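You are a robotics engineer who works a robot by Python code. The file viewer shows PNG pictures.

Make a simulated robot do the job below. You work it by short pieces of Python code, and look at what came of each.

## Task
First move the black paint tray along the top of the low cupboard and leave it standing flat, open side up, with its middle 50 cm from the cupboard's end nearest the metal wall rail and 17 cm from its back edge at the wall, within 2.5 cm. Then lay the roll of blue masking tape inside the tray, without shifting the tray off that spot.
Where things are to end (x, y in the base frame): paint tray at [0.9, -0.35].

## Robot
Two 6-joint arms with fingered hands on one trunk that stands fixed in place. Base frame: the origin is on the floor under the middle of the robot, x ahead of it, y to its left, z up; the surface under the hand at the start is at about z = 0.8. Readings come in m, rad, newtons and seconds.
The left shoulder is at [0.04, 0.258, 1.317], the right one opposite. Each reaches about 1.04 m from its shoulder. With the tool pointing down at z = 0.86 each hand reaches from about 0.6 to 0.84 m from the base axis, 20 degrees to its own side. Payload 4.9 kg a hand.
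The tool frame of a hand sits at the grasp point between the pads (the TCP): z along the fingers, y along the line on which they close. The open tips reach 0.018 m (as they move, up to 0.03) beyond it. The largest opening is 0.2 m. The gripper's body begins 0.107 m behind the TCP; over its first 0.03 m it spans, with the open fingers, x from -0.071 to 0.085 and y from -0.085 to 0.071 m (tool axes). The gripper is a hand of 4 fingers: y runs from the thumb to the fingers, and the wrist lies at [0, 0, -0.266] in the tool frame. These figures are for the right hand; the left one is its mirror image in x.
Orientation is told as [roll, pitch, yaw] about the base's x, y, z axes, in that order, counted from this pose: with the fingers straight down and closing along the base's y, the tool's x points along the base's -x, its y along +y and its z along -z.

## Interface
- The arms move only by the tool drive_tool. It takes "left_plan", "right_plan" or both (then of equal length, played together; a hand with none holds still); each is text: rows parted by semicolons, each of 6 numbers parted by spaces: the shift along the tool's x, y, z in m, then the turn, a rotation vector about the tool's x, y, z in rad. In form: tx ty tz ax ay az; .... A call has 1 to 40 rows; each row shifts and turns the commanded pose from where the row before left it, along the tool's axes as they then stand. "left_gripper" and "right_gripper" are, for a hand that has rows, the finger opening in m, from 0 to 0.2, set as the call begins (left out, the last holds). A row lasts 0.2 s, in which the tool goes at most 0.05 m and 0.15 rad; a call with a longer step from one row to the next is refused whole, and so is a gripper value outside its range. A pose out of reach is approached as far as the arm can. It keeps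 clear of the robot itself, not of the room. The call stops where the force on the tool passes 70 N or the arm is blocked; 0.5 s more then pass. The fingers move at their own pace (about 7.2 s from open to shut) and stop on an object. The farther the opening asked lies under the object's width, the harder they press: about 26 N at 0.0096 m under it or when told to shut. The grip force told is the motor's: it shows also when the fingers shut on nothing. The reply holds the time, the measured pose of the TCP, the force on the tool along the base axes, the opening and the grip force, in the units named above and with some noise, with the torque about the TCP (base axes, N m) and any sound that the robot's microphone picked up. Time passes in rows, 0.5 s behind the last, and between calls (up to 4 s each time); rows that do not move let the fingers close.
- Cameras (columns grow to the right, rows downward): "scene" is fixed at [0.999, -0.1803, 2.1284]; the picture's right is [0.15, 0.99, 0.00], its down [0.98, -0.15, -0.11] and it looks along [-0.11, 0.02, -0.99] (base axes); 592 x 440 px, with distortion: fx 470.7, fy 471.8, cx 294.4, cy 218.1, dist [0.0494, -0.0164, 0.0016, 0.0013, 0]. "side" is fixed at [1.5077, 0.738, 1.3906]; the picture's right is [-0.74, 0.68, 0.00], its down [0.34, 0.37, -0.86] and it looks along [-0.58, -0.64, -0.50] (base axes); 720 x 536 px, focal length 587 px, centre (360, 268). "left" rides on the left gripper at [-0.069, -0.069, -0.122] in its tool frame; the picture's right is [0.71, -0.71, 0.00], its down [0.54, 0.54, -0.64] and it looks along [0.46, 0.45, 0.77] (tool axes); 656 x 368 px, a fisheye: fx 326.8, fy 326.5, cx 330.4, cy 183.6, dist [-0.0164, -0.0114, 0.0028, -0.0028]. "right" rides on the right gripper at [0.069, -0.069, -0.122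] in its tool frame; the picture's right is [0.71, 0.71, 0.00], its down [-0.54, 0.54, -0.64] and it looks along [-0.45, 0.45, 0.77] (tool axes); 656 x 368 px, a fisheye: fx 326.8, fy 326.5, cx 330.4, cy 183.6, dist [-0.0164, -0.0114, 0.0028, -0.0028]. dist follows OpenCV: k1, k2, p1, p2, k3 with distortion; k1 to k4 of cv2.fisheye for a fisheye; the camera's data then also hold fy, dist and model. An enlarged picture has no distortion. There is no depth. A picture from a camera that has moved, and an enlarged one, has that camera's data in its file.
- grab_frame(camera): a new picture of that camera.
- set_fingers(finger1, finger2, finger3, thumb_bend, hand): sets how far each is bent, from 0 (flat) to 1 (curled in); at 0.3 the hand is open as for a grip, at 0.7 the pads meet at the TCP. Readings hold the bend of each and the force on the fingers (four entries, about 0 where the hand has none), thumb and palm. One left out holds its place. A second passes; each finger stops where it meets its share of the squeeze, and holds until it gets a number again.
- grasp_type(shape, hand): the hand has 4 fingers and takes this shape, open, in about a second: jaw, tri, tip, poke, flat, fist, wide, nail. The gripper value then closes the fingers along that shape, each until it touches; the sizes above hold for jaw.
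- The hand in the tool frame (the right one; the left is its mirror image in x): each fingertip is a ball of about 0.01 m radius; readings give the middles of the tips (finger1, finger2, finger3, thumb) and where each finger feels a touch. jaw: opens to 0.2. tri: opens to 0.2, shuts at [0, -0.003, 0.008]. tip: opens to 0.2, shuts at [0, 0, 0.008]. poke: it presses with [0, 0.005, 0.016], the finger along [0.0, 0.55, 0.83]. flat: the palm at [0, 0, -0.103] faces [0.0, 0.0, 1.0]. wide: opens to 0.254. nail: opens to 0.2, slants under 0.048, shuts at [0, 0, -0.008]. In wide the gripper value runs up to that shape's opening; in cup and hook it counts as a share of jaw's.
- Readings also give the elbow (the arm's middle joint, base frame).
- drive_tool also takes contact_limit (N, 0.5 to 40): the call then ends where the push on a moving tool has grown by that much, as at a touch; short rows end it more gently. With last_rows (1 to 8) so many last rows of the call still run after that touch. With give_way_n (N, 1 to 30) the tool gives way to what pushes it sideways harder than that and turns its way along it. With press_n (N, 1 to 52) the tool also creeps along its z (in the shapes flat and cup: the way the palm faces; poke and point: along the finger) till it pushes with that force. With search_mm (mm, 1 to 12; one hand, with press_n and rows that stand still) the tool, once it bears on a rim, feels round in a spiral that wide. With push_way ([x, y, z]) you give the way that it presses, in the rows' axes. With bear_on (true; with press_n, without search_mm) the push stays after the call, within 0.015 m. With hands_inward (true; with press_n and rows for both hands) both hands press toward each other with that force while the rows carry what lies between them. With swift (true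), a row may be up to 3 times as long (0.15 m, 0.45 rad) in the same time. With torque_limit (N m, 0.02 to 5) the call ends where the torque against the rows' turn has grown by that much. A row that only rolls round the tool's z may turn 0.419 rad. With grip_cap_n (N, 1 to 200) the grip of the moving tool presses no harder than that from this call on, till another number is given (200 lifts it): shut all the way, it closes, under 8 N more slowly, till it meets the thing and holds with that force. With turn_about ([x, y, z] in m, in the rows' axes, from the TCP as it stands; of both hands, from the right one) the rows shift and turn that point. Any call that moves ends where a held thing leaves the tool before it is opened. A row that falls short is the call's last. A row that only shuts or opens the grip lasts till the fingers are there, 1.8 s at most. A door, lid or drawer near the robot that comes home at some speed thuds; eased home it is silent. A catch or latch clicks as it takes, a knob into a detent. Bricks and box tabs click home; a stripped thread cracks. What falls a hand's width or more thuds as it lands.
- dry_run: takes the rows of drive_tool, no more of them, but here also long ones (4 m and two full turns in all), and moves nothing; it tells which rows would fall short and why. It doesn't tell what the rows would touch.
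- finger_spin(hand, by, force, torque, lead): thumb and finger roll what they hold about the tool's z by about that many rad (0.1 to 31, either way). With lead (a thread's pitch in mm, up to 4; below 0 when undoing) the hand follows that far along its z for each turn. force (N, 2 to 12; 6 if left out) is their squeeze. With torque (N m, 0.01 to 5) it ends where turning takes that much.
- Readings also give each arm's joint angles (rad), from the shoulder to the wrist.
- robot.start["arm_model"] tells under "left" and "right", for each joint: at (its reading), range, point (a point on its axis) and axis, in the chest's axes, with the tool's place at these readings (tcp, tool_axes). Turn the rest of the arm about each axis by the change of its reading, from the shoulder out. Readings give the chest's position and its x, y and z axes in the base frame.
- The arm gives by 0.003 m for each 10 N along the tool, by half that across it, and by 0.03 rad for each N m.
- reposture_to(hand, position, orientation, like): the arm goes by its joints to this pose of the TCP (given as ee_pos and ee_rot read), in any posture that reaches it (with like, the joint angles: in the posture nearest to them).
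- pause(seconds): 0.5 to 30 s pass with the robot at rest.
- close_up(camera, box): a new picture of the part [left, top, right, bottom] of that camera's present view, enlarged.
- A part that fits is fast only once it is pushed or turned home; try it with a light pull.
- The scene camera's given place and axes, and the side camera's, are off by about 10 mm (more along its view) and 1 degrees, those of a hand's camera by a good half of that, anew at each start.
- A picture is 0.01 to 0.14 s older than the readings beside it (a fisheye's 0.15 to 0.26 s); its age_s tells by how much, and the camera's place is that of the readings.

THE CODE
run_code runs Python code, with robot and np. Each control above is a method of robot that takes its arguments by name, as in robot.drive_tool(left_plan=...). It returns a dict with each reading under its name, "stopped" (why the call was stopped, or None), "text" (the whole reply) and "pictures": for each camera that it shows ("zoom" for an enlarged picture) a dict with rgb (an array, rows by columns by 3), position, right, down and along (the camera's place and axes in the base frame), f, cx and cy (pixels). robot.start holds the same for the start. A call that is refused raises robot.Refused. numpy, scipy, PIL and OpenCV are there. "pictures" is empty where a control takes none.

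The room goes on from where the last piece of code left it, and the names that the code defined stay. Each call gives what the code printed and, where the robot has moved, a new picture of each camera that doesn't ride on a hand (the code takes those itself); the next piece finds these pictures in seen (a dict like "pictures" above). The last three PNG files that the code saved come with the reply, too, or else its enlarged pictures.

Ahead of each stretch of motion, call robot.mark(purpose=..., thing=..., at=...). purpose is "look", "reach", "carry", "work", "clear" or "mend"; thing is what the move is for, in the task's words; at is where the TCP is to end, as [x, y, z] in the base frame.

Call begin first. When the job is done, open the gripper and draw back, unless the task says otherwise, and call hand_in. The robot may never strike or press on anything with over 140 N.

Request:
begin()

```text
The code runs in /workdir/runs/start0.
clock: 0.0
left_ee_pos: [0.7363, 0.2586, 1.0331]
left_ee_rot: [0.0, -0.002, 0.0]
left_wrist_force: [-0.4, -0.1, -0.2]
left_wrist_torque: [0.01, -0.02, -0.01]
left_width: 0.1998
left_grasp_force: 0.1
left_shape: jaw
left_bend: [0.3, 0.3, 0.3, 0.3]
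left_finger forces: [0.1, 0.0, 0.0, 0.1, 0.0, 0.0]
left_fingertips: [[-0.1102, 0.0, 0.0082], [-0.0003, 0.11, 0.0077], [0.1098, -0.0003, 0.0094], [-0.0004, -0.1101, 0.0077]]
left_joint angles: [0.993, 0.0, 0.0, 1.068, 1.847, 2.861, -2.866]
left_elbow: [0.369, 0.2591, 1.1385]
right_ee_pos: [0.4863, -0.5533, 1.033]
right_ee_rot: [0.0, 0.001, -0.415]
right_wrist_force: [-0.1, 1.1, 0.4]
right_wrist_torque: [0.02, 0.03, 0.01]
right_width: 0.1998
right_grasp_force: 0.1
right_shape: jaw
right_bend: [0.3, 0.3, 0.3, 0.3]
right_finger forces: [0.0, 0.1, 0.1, 0.1, 0.0, 0.0]
right_fingertips: [[0.1083, -0.0004, 0.0079], [0.0, 0.1087, 0.0081], [-0.1089, 0.0003, 0.0085], [0.0004, -0.1107, 0.0076]]
right_joint angles: [-0.328, 1.977, 0.0, 1.782, -1.63, 1.377, 1.806]
right_elbow: [0.1213, -0.6019, 1.4471]
chest position: [0.001, 0.0, 1.3167]
chest axes: [[1.0, 0.0, 0.0], [0.0, 1.0, 0.0], [0.0, 0.0, 1.0]]
at 0 s; pictures: scene, side
```

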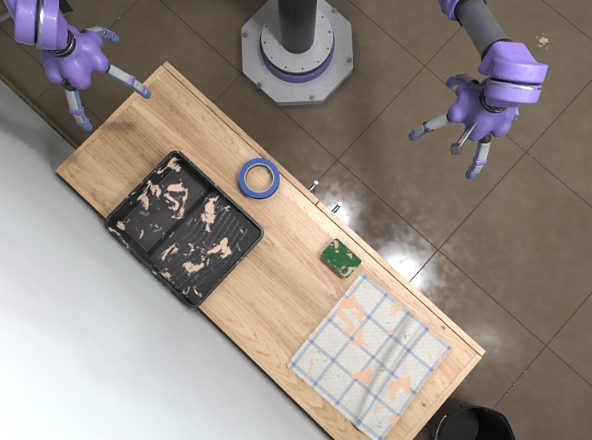

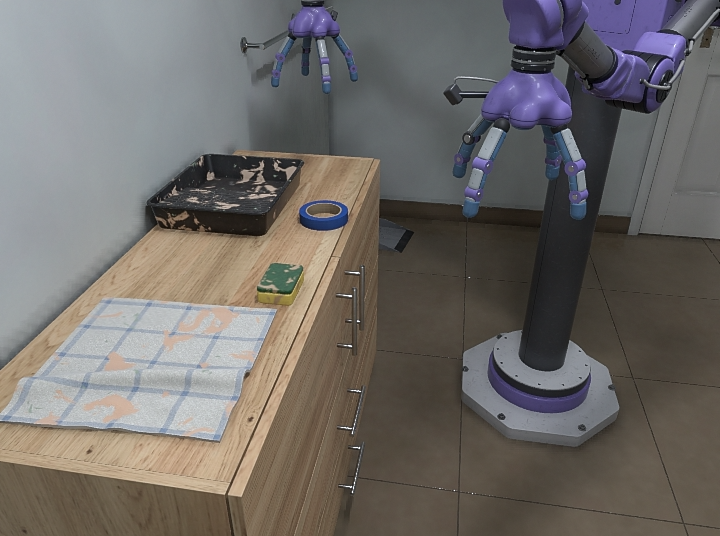

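```python
import cv2, json
from PIL import Image
print(robot.start.keys())
for k,v in robot.start['pictures'].items():
    print(k,{a:(b if a!='rgb' else b.shape) for a,b in v.items()})
print(robot.start['arm_model'])
z1=robot.close_up(camera='scene',box=[90,135,290,320])
z2=robot.close_up(camera='side',box=[130,130,390,260])
for z in (z1,z2):
    print(z['text']); print({a:(b if a!='rgb' else b.shape) for a,b in z['pictures']['zoom'].items()})
```

```text
dict_keys(['stopped', 'text', 'clock', 'left_ee_pos', 'left_ee_rot', 'left_wrist_force', 'left_wrist_torque', 'left_width', 'left_grasp_force', 'left_shape', 'left_bend', 'left_finger forces', 'left_fingertips', 'left_joint angles', 'left_elbow', 'right_ee_pos', 'right_ee_rot', 'right_wrist_force', 'right_wrist_torque', 'right_width', 'right_grasp_force', 'right_shape', 'right_bend', 'right_finger forces', 'right_fingertips', 'right_joint angles', 'right_elbow', 'chest position', 'chest axes', 'pictures', 'arm_model'])
scene {'position': array([ 0.999 , -0.1803,  2.1284]), 'right': array([0.1548, 0.9879, 0.    ]), 'down': array([ 0.9821, -0.1539, -0.1089]), 'along': array([-0.1076,  0.0169, -0.9941]), 'f': 470.7, 'cx': 294.4, 'cy': 218.1, 'fy': 471.8, 'dist': array([ 0.0494, -0.0164,  0.0016,  0.0013,  0.    ]), 'model': 'radial', 'age_s': 0.109, 'rgb': (440, 592, 3)}
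right {'position': array([ 0.3944, -0.5883,  1.1545]), 'right': array([-3.614e-01,  9.324e-01, -5.000e-04]), 'down': array([0.7135, 0.2768, 0.6438]), 'along': array([ 0.6004,  0.2323, -0.7652]), 'f': 326.8, 'cx': 330.4, 'cy': 183.6, 'fy': 326.5, 'dist': array([-0.0164, -0.0114,  0.0028, -0.0028]), 'model': 'fisheye', 'age_s': 0.185, 'rgb': (368, 656, 3)}
left {'position': array([0.8063, 0.189 , 1.1541]), 'right': array([-7.065e-01, -7.077e-01,  5.000e-04]), 'down': array([-0.5421,  0.5417,  0.6424]), 'along': array([-0.4549,  0.4536, -0.7663]), 'f': 326.8, 'cx': 330.4, 'cy': 183.6, 'fy': 326.5, 'dist': array([-0.0164, -0.0114,  0.0028, -0.0028]), 'model': 'fisheye', 'age_s': 0.219, 'rgb': (368, 656, 3)}
side {'position': array([1.5077, 0.738 , 1.3906]), 'right': array([-0.7377,  0.6752,  0.    ]), 'down': array([ 0.3395,  0.3709, -0.8644]), 'along': array([-0.5836, -0.6376, -0.5028]), 'f': 587.4, 'cx': 360.0, 'cy': 268.0, 'age_s': 0.106, 'rgb': (536, 720, 3)}
{'left': {'at': [0.99309, 0.0, 0.0, 1.06797, 1.84691, 2.8599, -2.86548], 'range': [[-1.15192, 2.96706], [-0.40143, 2.56563], [0.0, 0.0], [0.03491, 2.51327], [-2.86234, 2.86234], [-2.86234, 2.86234], [-3.00197, 3.00197]], 'point': [[0.04, 0.1817, 0.0], [0.04, 0.2581, 0.0], [0.1338, 0.2581, -0.0611], [0.3705, 0.2581, -0.1763], [0.4982, 0.2581, -0.1453], [0.7369, 0.2581, -0.0179], [0.7369, 0.2581, -0.0729]], 'axis': [[0.0, -1.0, 0.0], [0.5461, 0.0, 0.8377], [0.0, 0.0, 0.0], [0.0, -1.0, 0.0], [-0.8822, 0.0, -0.4709], [-0.8336, 0.2361, 0.4994], [-0.0009, -0.0001, 1.0]], 'slides': [False, False, False, False, False, False, False], 'tcp': [0.7371, 0.2581, -0.2836], 'tool_axes': [[-1.0, 0.0001, -0.0009], [0.0001, 1.0, 0.0001], [0.0009, 0.0001, -1.0]]}, 'right': {'at': [-0.32795, 1.97781, 0.0, 1.78198, -1.63066, 1.37776, 1.80607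], 'range': [[-1.15192, 2.96706], [-0.40143, 2.56563], [0.0, 0.0], [0.03491, 2.51327], [-2.86234, 2.86234], [-2.86234, 2.86234], [-3.00197, 3.00197]], 'point': [[0.04, -0.1817, 0.0], [0.04, -0.2581, 0.0], [0.0543, -0.3609, 0.042], [0.1186, -0.6008, 0.1293], [0.2436, -0.6057, 0.089], [0.4868, -0.5536, -0.0175], [0.4869, -0.5536, -0.0725]], 'axis': [[0.0, -1.0, 0.0], [-0.9467, 0.0, 0.3222], [0.0, 0.0, 0.0], [0.2958, 0.3959, 0.8693], [0.8989, 0.1925, -0.3936], [0.1549, 0.8519, -0.5003], [0.0005, -0.0003, -1.0]], 'slides': [False, False, False, False, False, False, False], 'tcp': [0.487, -0.5537, -0.2832], 'tool_axes': [[-0.9152, 0.403, -0.0006], [0.403, 0.9152, 0.0], [0.0005, -0.0003, -1.0]]}}
2.41 times; it has an f, cx and cy of its own
{'position': array([ 0.999 , -0.1803,  2.1284]), 'right': array([0.1548, 0.9879, 0.    ]), 'down': array([ 0.9821, -0.1539, -0.1089]), 'along': array([-0.1076,  0.0169, -0.9941]), 'f': 1134.7, 'cx': 545.9, 'cy': 199.7, 'age_s': 0.109, 'rgb': (444, 592, 3)}
2.77 times; it has an f, cx and cy of its own
{'position': array([1.5077, 0.738 , 1.3906]), 'right': array([-0.7377,  0.6752,  0.    ]), 'down': array([ 0.3395,  0.3709, -0.8644]), 'along': array([-0.5836, -0.6376, -0.5028]), 'f': 1626.6, 'cx': 636.9, 'cy': 470.2, 'age_s': 0.106, 'rgb': (536, 720, 3)}
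at 0 s; pictures: 002_zoom.png, 003_zoom.png
```

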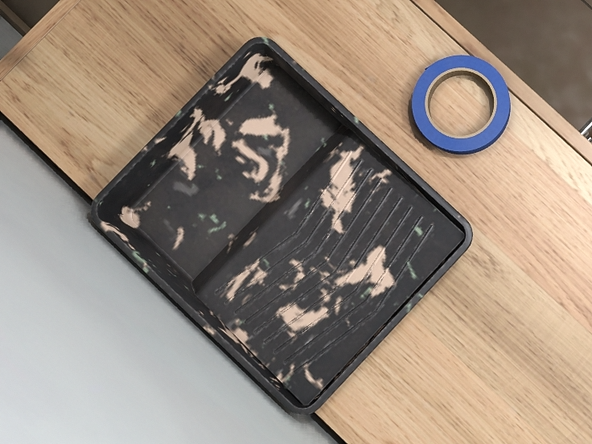

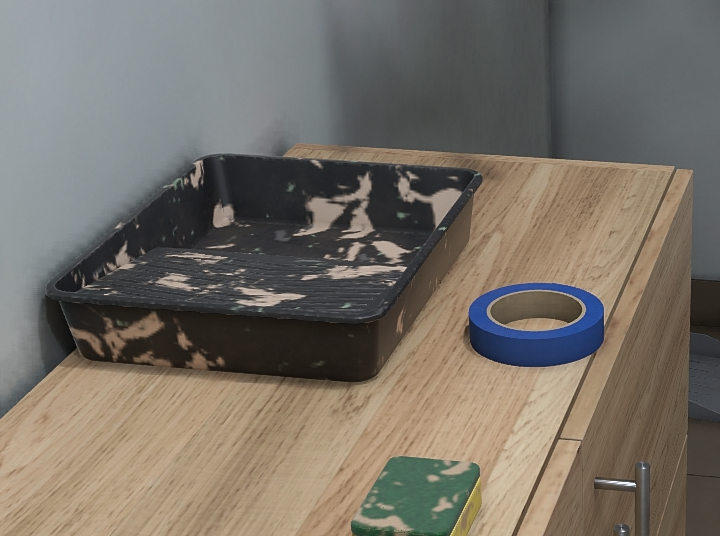

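```python
P=robot.start['pictures']
def save(p,name,s=2):
    im=Image.fromarray(p['rgb'] if isinstance(p,dict) else p)
    im=im.resize((int(im.width*s),int(im.height*s)),Image.LANCZOS); im.save(name)
def ray(p,u,v):
    K=np.array([[p['f'],0,p['cx']],[0,p.get('fy',p['f']),p['cy']],[0,0,1]])
    pt=np.array([[[u,v]]],float)
    if p.get('model')=='fisheye': n=cv2.fisheye.undistortPoints(pt,K,np.array(p['dist']))[0,0]
    elif 'dist' in p: n=cv2.undistortPoints(pt,K,np.array(p['dist']))[0,0]
    else: n=np.array([(u-p['cx'])/p['f'],(v-p['cy'])/p['f']])
    d=n[0]*np.array(p['right'])+n[1]*np.array(p['down'])+np.array(p['along'])
    return np.array(p['position']),d/np.linalg.norm(d)
def onz(p,u,v,z):
    o,d=ray(p,u,v); return o+d*(z-o[2])/d[2]
def proj(p,X):
    X=np.atleast_2d(X)-np.array(p['position'])
    C=np.stack([X@np.array(p['right']),X@np.array(p['down']),X@np.array(p['along'])],1)
    K=np.array([[p['f'],0,p['cx']],[0,p.get('fy',p['f']),p['cy']],[0,0,1]])
    if p.get('model')=='fisheye': return cv2.fisheye.projectPoints(C[None],np.zeros(3),np.zeros(3),K,np.array(p['dist']))[0][0]
    return cv2.projectPoints(C,np.zeros(3),np.zeros(3),K,np.array(p.get('dist',np.zeros(5)),float))[0][:,0]
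def tri(*obs):
    A=np.zeros((3,3));b=np.zeros(3);rs=[]
    for p,u,v in obs:
        o,d=ray(p,u,v);M=np.eye(3)-np.outer(d,d);A+=M;b+=M@o;rs.append((o,M))
    X=np.linalg.solve(A,b);return X,[round(float(np.linalg.norm(M@(X-o))),4) for o,M in rs]
np.set_printoptions(precision=4,suppress=True)
save(P['right'],'r.png');save(P['scene'],'s.png',2.5);save(P['side'],'d.png',2)
```

```text
at 0 s; pictures: r.png, s.png, d.png
```

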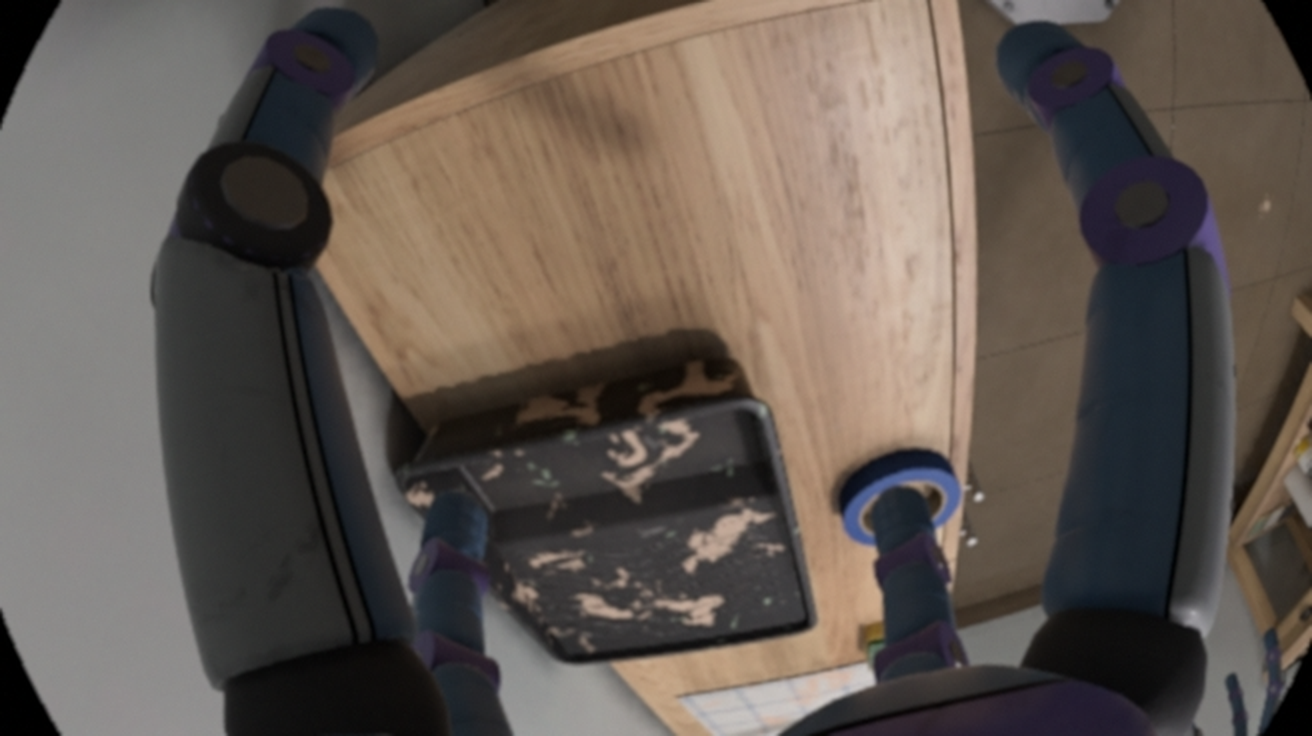

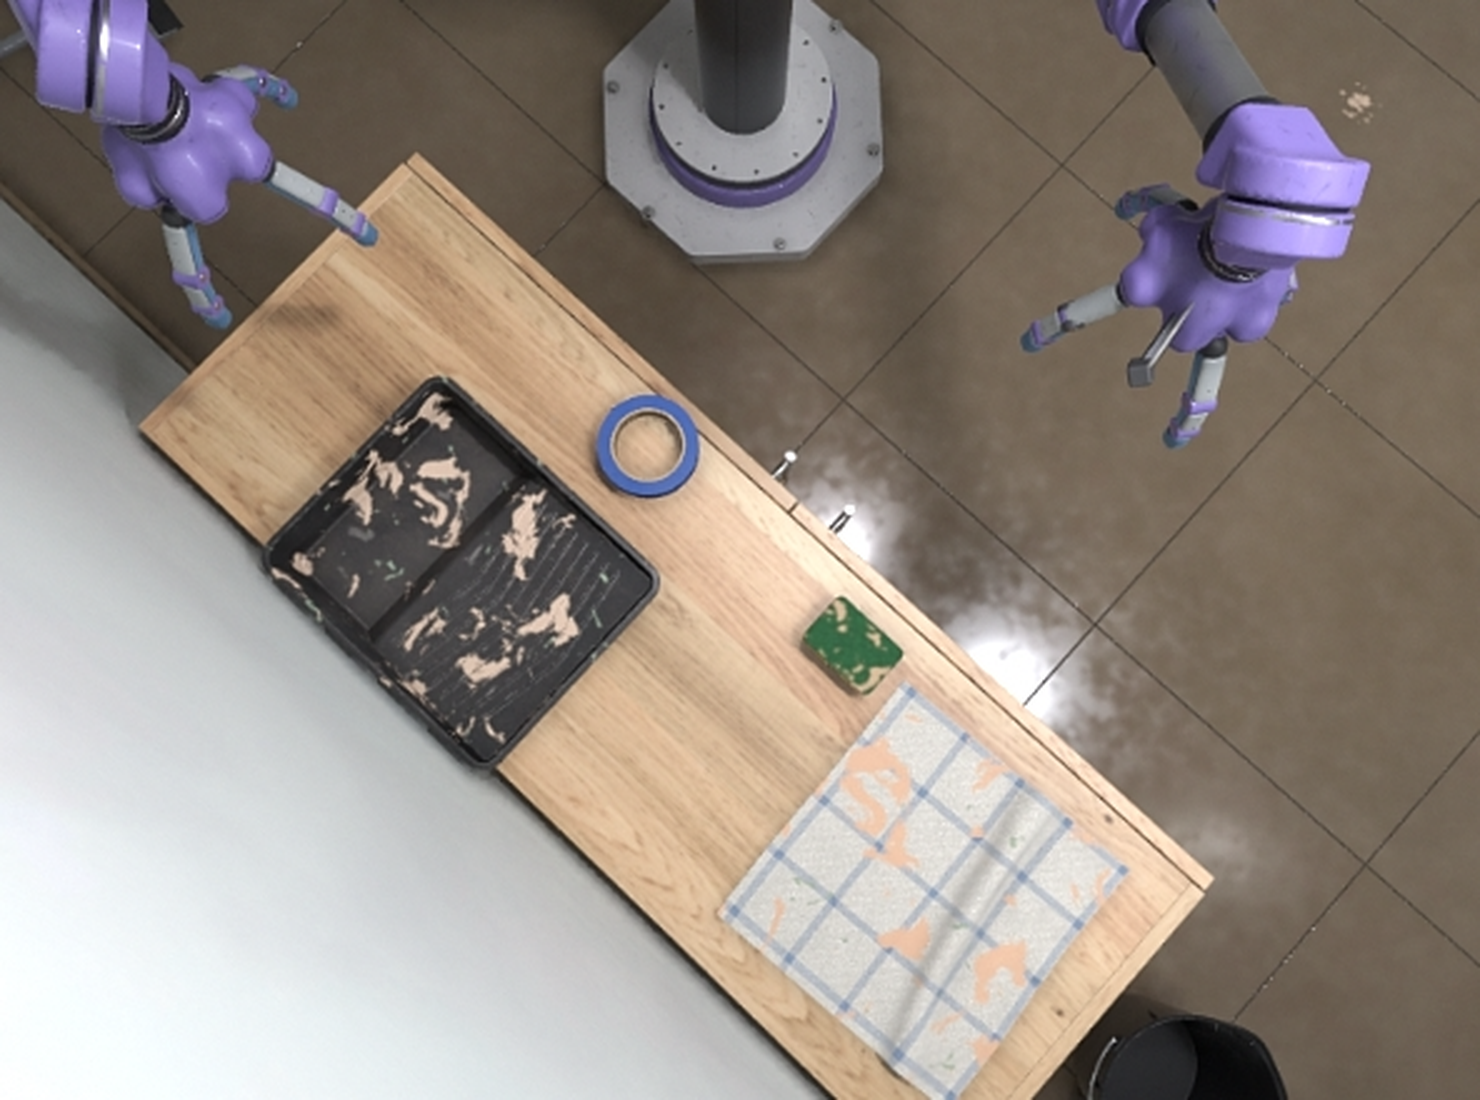

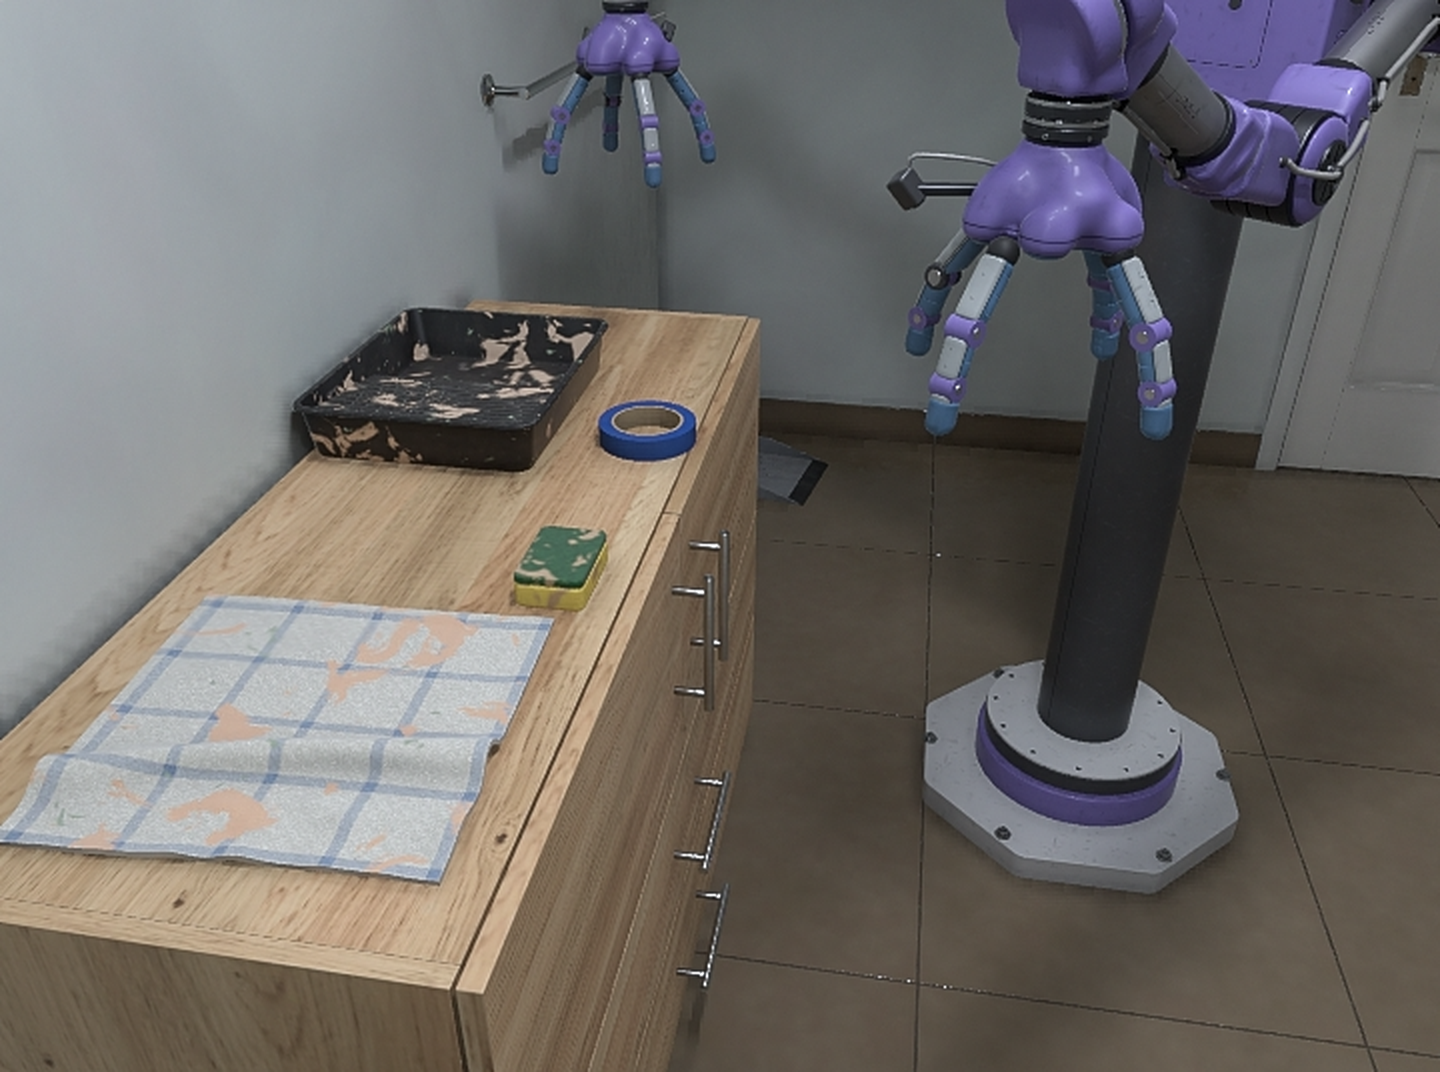

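```python
from scipy.spatial.transform import Rotation as Rot
R0=np.diag([-1.,1,-1])
def Rof(rpy): return Rot.from_euler('xyz',rpy).as_matrix()@R0
S,D,H=P['scene'],P['side'],P['right']
def s_(u,v): return (S,(u+.5)/2.5-.5,(v+.5)/2.5-.5)
def d_(u,v): return (D,(u+.5)/2-.5,(v+.5)/2-.5)
def h_(u,v): return (H,(u+.5)/2-.5,(v+.5)/2-.5)
print('front rail corner',tri(s_(415,152),d_(761,319)))
print('back rail corner',tri(s_(138,430),d_(472,301)))
print('front far corner',tri(s_(1214,879),d_(484,993)))
print('door gap',tri(s_(797,503),d_(681,514)))
print('tape',tri(s_(647,445),d_(647,417)))
for n,a,b,c in [('A',(436,380),(604,321),(765,404)),('B',(657,582),(537,425),(812,626)),('C',(484,767),(298,409),(562,659)),('D',(266,555),(408,310),(400,472))]:
    print(n,tri(s_(*a),d_(*b)),tri(s_(*a),d_(*b),h_(*c)))
st=robot.start
for h in ('left','right'):
    T=np.array(st[h+'_ee_pos'])+np.array(st[h+'_fingertips'])@Rof(st[h+'_ee_rot']).T
    print(h,T,(proj(S,T)+.5)*2.5-.5,(proj(D,T)+.5)*2-.5)
```

```text
front rail corner (array([ 0.3324, -0.4594,  0.7898]), [0.0019, 0.0019])
back rail corner (array([ 0.6138, -0.8107,  0.7942]), [0.0035, 0.0035])
front far corner (array([1.2945, 0.2973, 0.8028]), [0.0008, 0.0008])
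door gap (array([ 0.8154, -0.0811,  0.7941]), [0.0012, 0.0012])
tape (array([ 0.7291, -0.2398,  0.8254]), [0.0007, 0.0007])
A (array([ 0.6269, -0.4553,  0.8593]), [0.003, 0.003]) (array([ 0.6287, -0.4439,  0.8668]), [0.0116, 0.0039, 0.013])
B (array([ 0.8816, -0.2467,  0.8597]), [0.0062, 0.0062]) (array([ 0.8816, -0.244 ,  0.8619]), [0.0079, 0.0048, 0.0035])
C (array([ 1.0494, -0.4582,  0.8601]), [0.0029, 0.0029]) (array([ 1.0493, -0.4543,  0.8612]), [0.0055, 0.0014, 0.0045])
D (array([ 0.7936, -0.6611,  0.8612]), [0.001, 0.001]) (array([ 0.7946, -0.6521,  0.8621]), [0.0078, 0.0047, 0.0109])
left [[0.8465 0.2586 1.0251]
 [0.7366 0.3686 1.0254]
 [0.6265 0.2583 1.0235]
 [0.7367 0.1485 1.0254]] [[1170.6519  443.2563]
 [1263.483   312.902 ]
 [1126.0283  221.4601]
 [1034.1218  349.0256]] [[ 940.7032  420.5886]
 [1152.2325  424.1567]
 [1101.8724  349.7115]
 [ 919.1932  344.7994]]
right [[ 0.387  -0.51    1.0252]
 [ 0.5301 -0.4538  1.0249]
 [ 0.5861 -0.5969  1.0244]
 [ 0.4413 -0.6544  1.0254]] [[305.245  103.5928]
 [381.9755 236.7246]
 [240.038  314.6547]
 [161.9214 177.957 ]] [[709.0463 157.1139]
 [655.6752 181.3168]
 [555.1191 169.4793]
 [614.0429 146.1323]]
at 0 s; pictures: none, as the robot has not moved
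```

```python
Z={}
def cu(name,cam,box):
    z=robot.close_up(camera=cam,box=box)['pictures']['zoom']; z['cam']=cam; Z[name]=z; return z
def tips(r,h): return np.array(r[h+'_ee_pos'])+np.array(r[h+'_fingertips'])@Rof(r[h+'_ee_rot']).T
def mark_img(p,X,name,s=2,rad=0.01):
    im=cv2.resize(p['rgb'],None,fx=s,fy=s,interpolation=cv2.INTER_CUBIC)
    for x in X:
        q=(proj(p,x)[0]+.5)*s-.5; r=p['f']*rad/((x-p['position'])@p['along'])*s
        cv2.circle(im,(int(round(q[0])),int(round(q[1]))),int(round(r)),(255,0,0),1); print(name,q,round(r,1))
    Image.fromarray(im).save(name)
mark_img(cu('sl','scene',[395,65,535,185]),tips(st,'left'),'a.png')
mark_img(cu('sr','scene',[40,20,180,140]),tips(st,'right'),'b.png')
mark_img(cu('dl','side',[440,120,600,230]),tips(st,'left'),'c.png')
```

```text
a.png [618.9347 828.6229] 31.3
a.png [887.421  445.6904] 30.9
a.png [485.3761 174.2895] 30.6
a.png [217.4307 548.9073] 31.1
b.png [678.2859 158.2154] 30.4
b.png [901.2702 547.7564] 30.8
b.png [482.9049 779.8914] 31.0
b.png [257.902  379.6423] 30.6
c.png [271.377  851.9186] 60.4
c.png [1223.2225  867.9744] 60.8
c.png [996.6107 532.9838] 52.6
c.png [174.5856 510.8798] 52.4
at 0 s; pictures: a.png, b.png, c.png
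```

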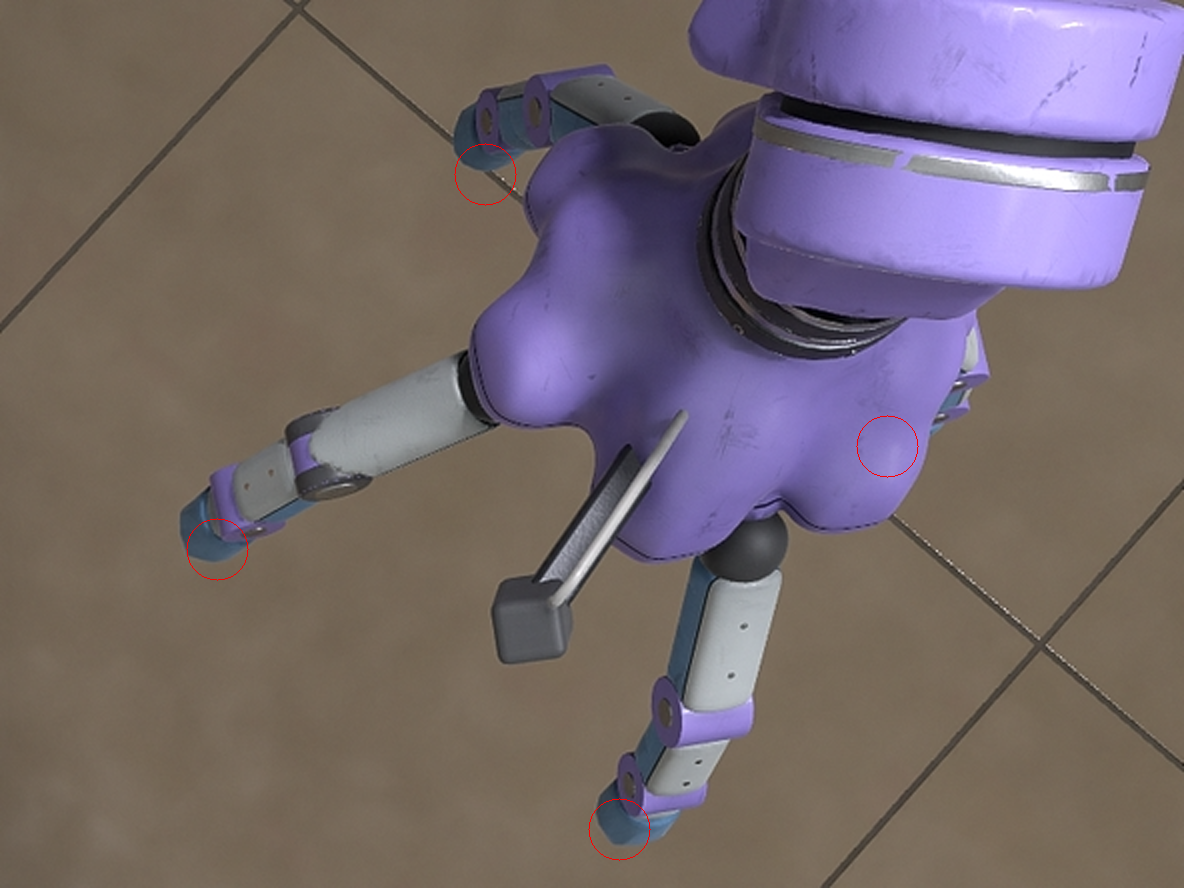

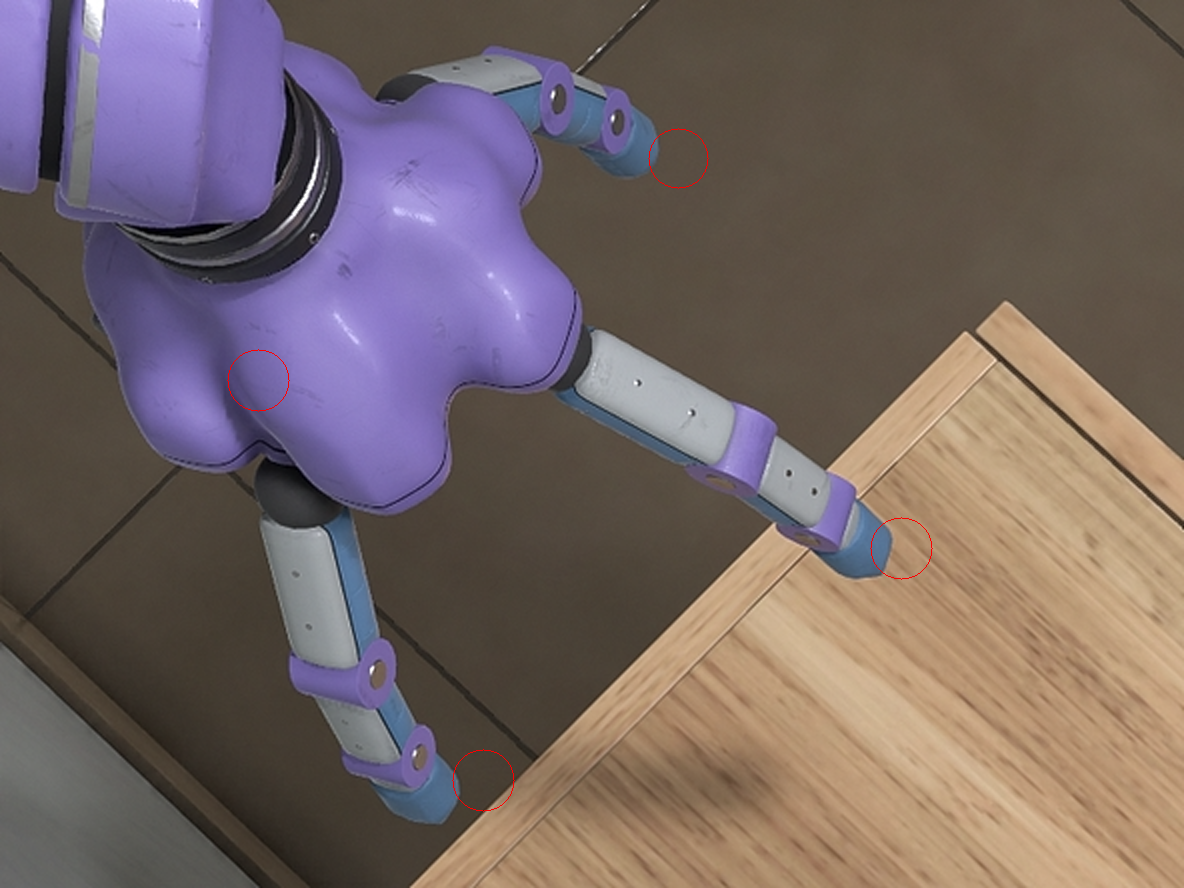

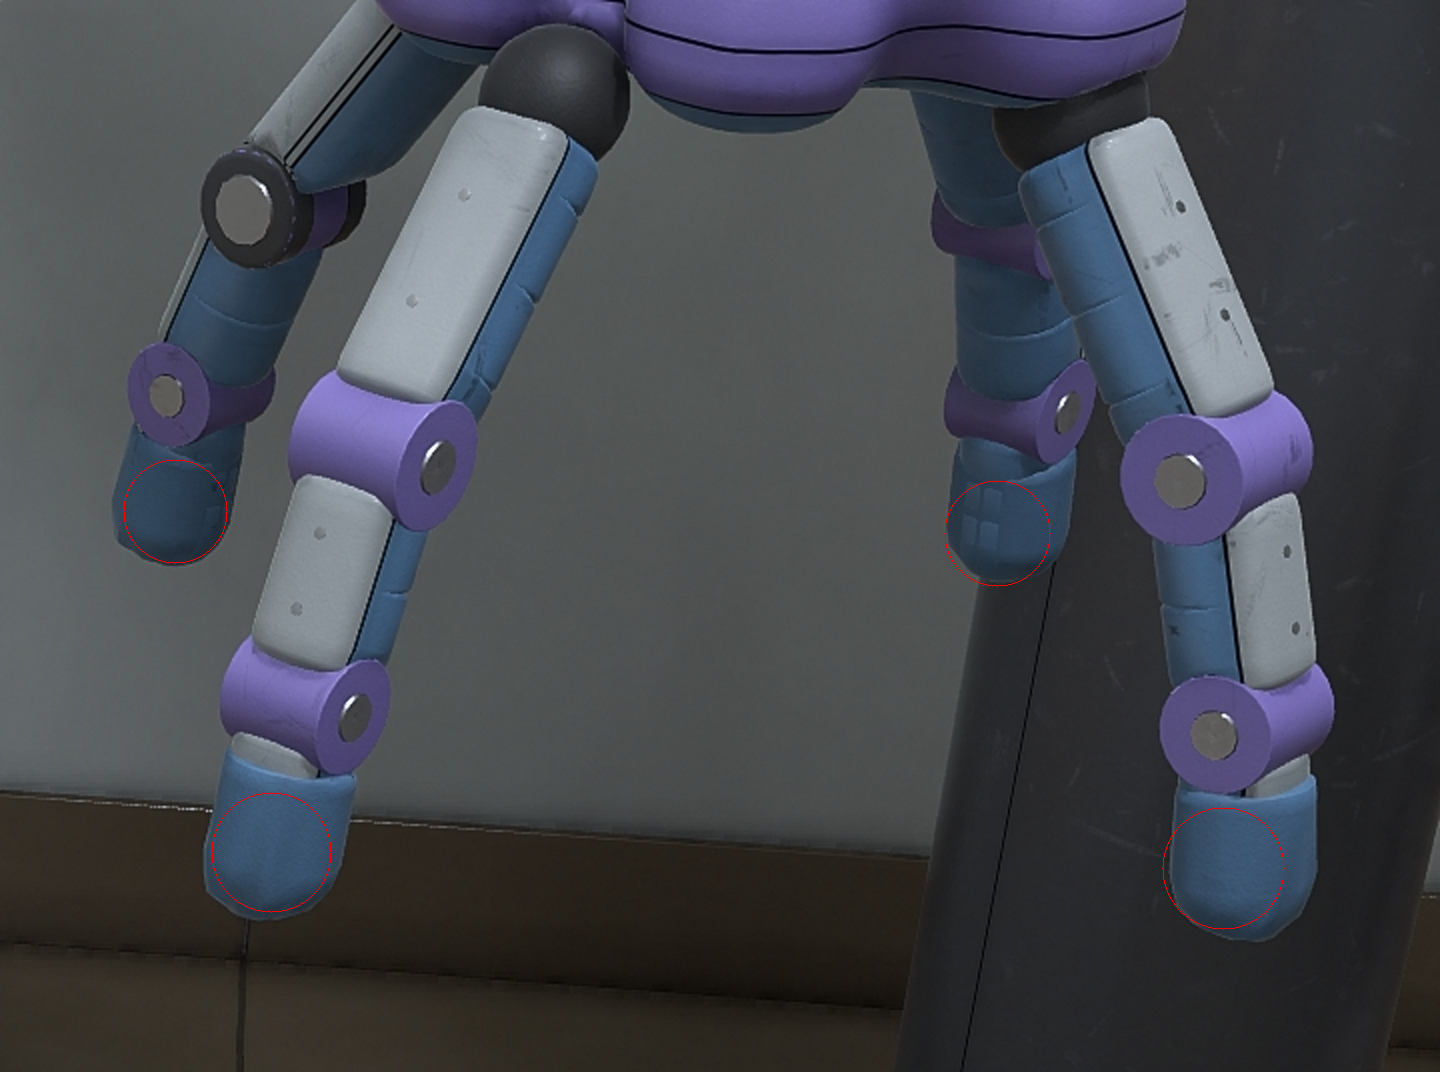

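```python
mark_img(cu('dr','side',[220,40,400,175]),tips(st,'right'),'a.png')
save(cu('se','scene',[45,50,215,190]),'b.png')
save(cu('st','scene',[95,140,295,315]),'c.png')
```

```text
a.png [1072.0244  304.5937] 28.6
a.png [860.1211 400.6886] 30.8
a.png [460.8752 353.6892] 29.7
a.png [694.8252 260.9927] 27.5
at 0 s; pictures: a.png, b.png, c.png
```

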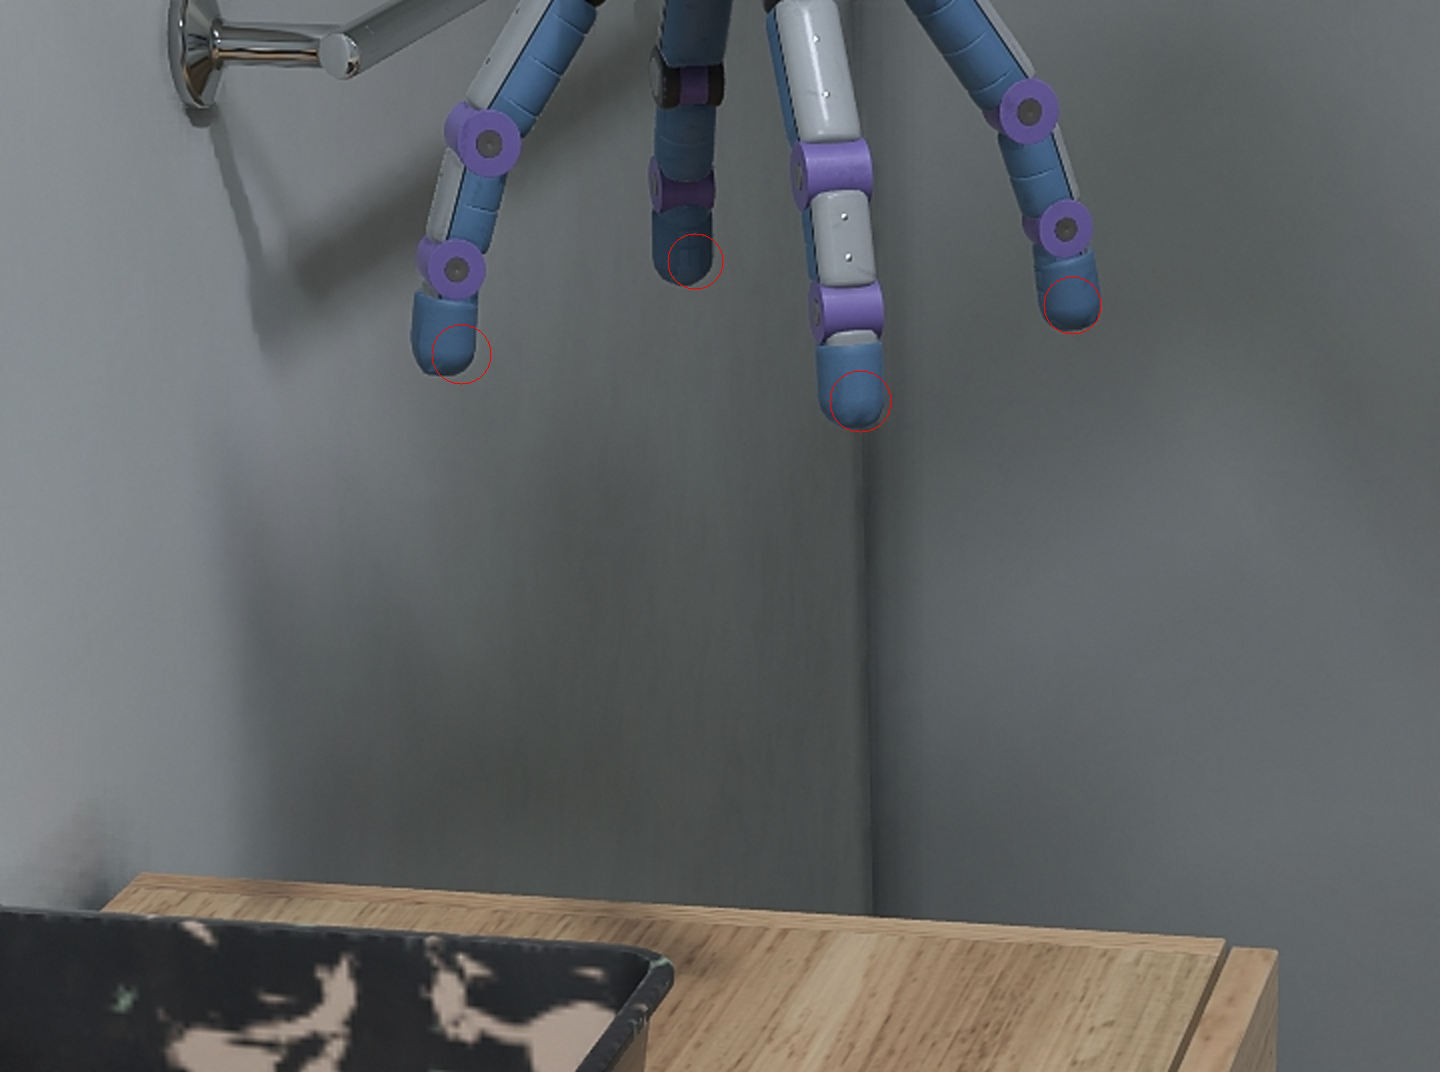

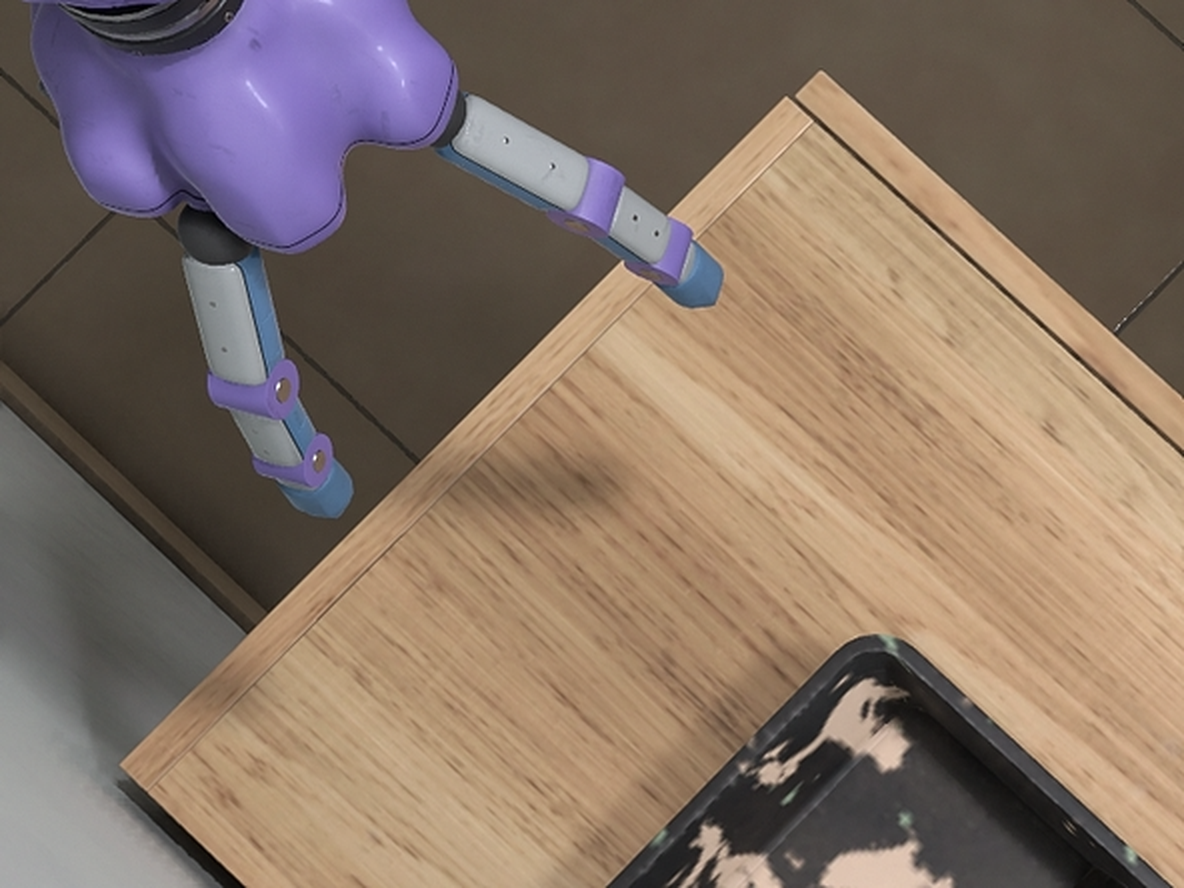

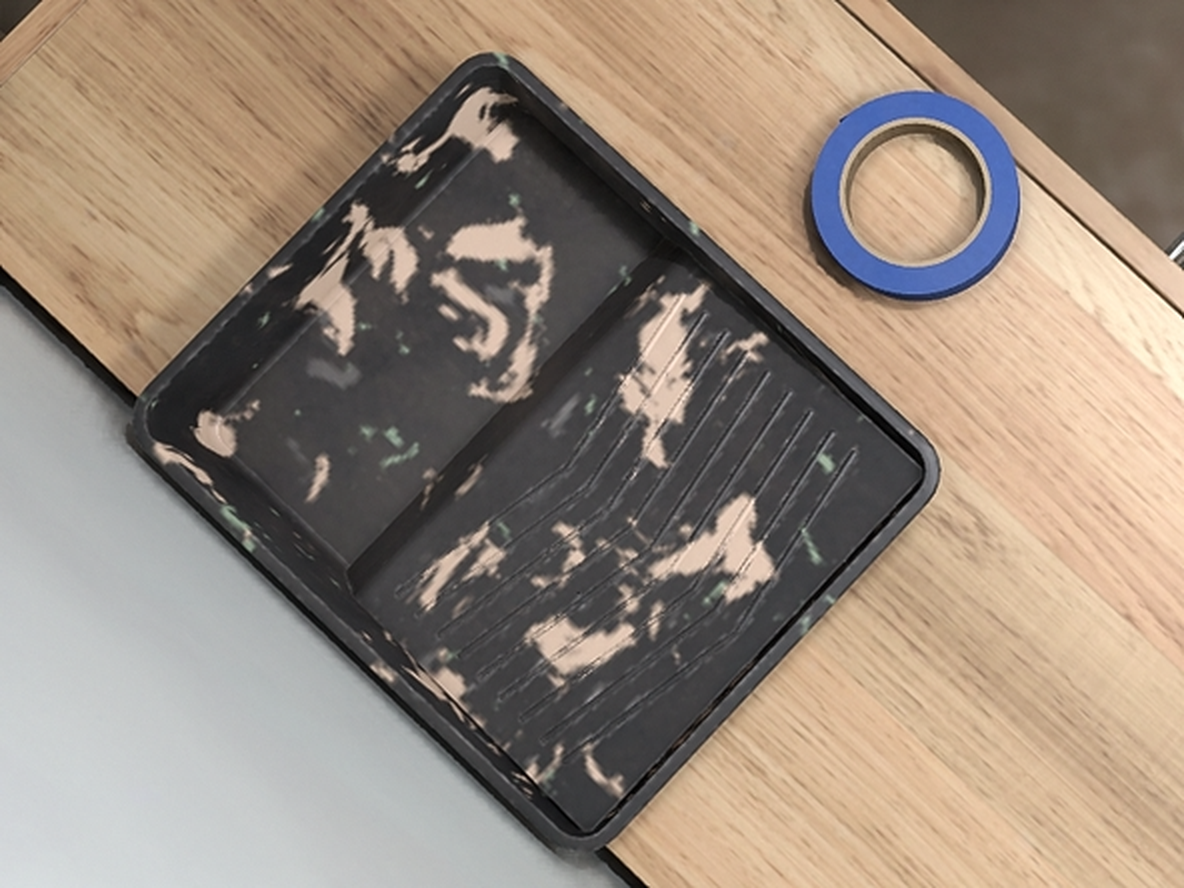

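```python
save(cu('sf','scene',[280,180,500,400]),'a.png')
save(cu('df','side',[90,240,390,520]),'b.png')
save(cu('dt','side',[135,130,365,250]),'c.png')
```

```text
at 0 s; pictures: a.png, b.png, c.png
```

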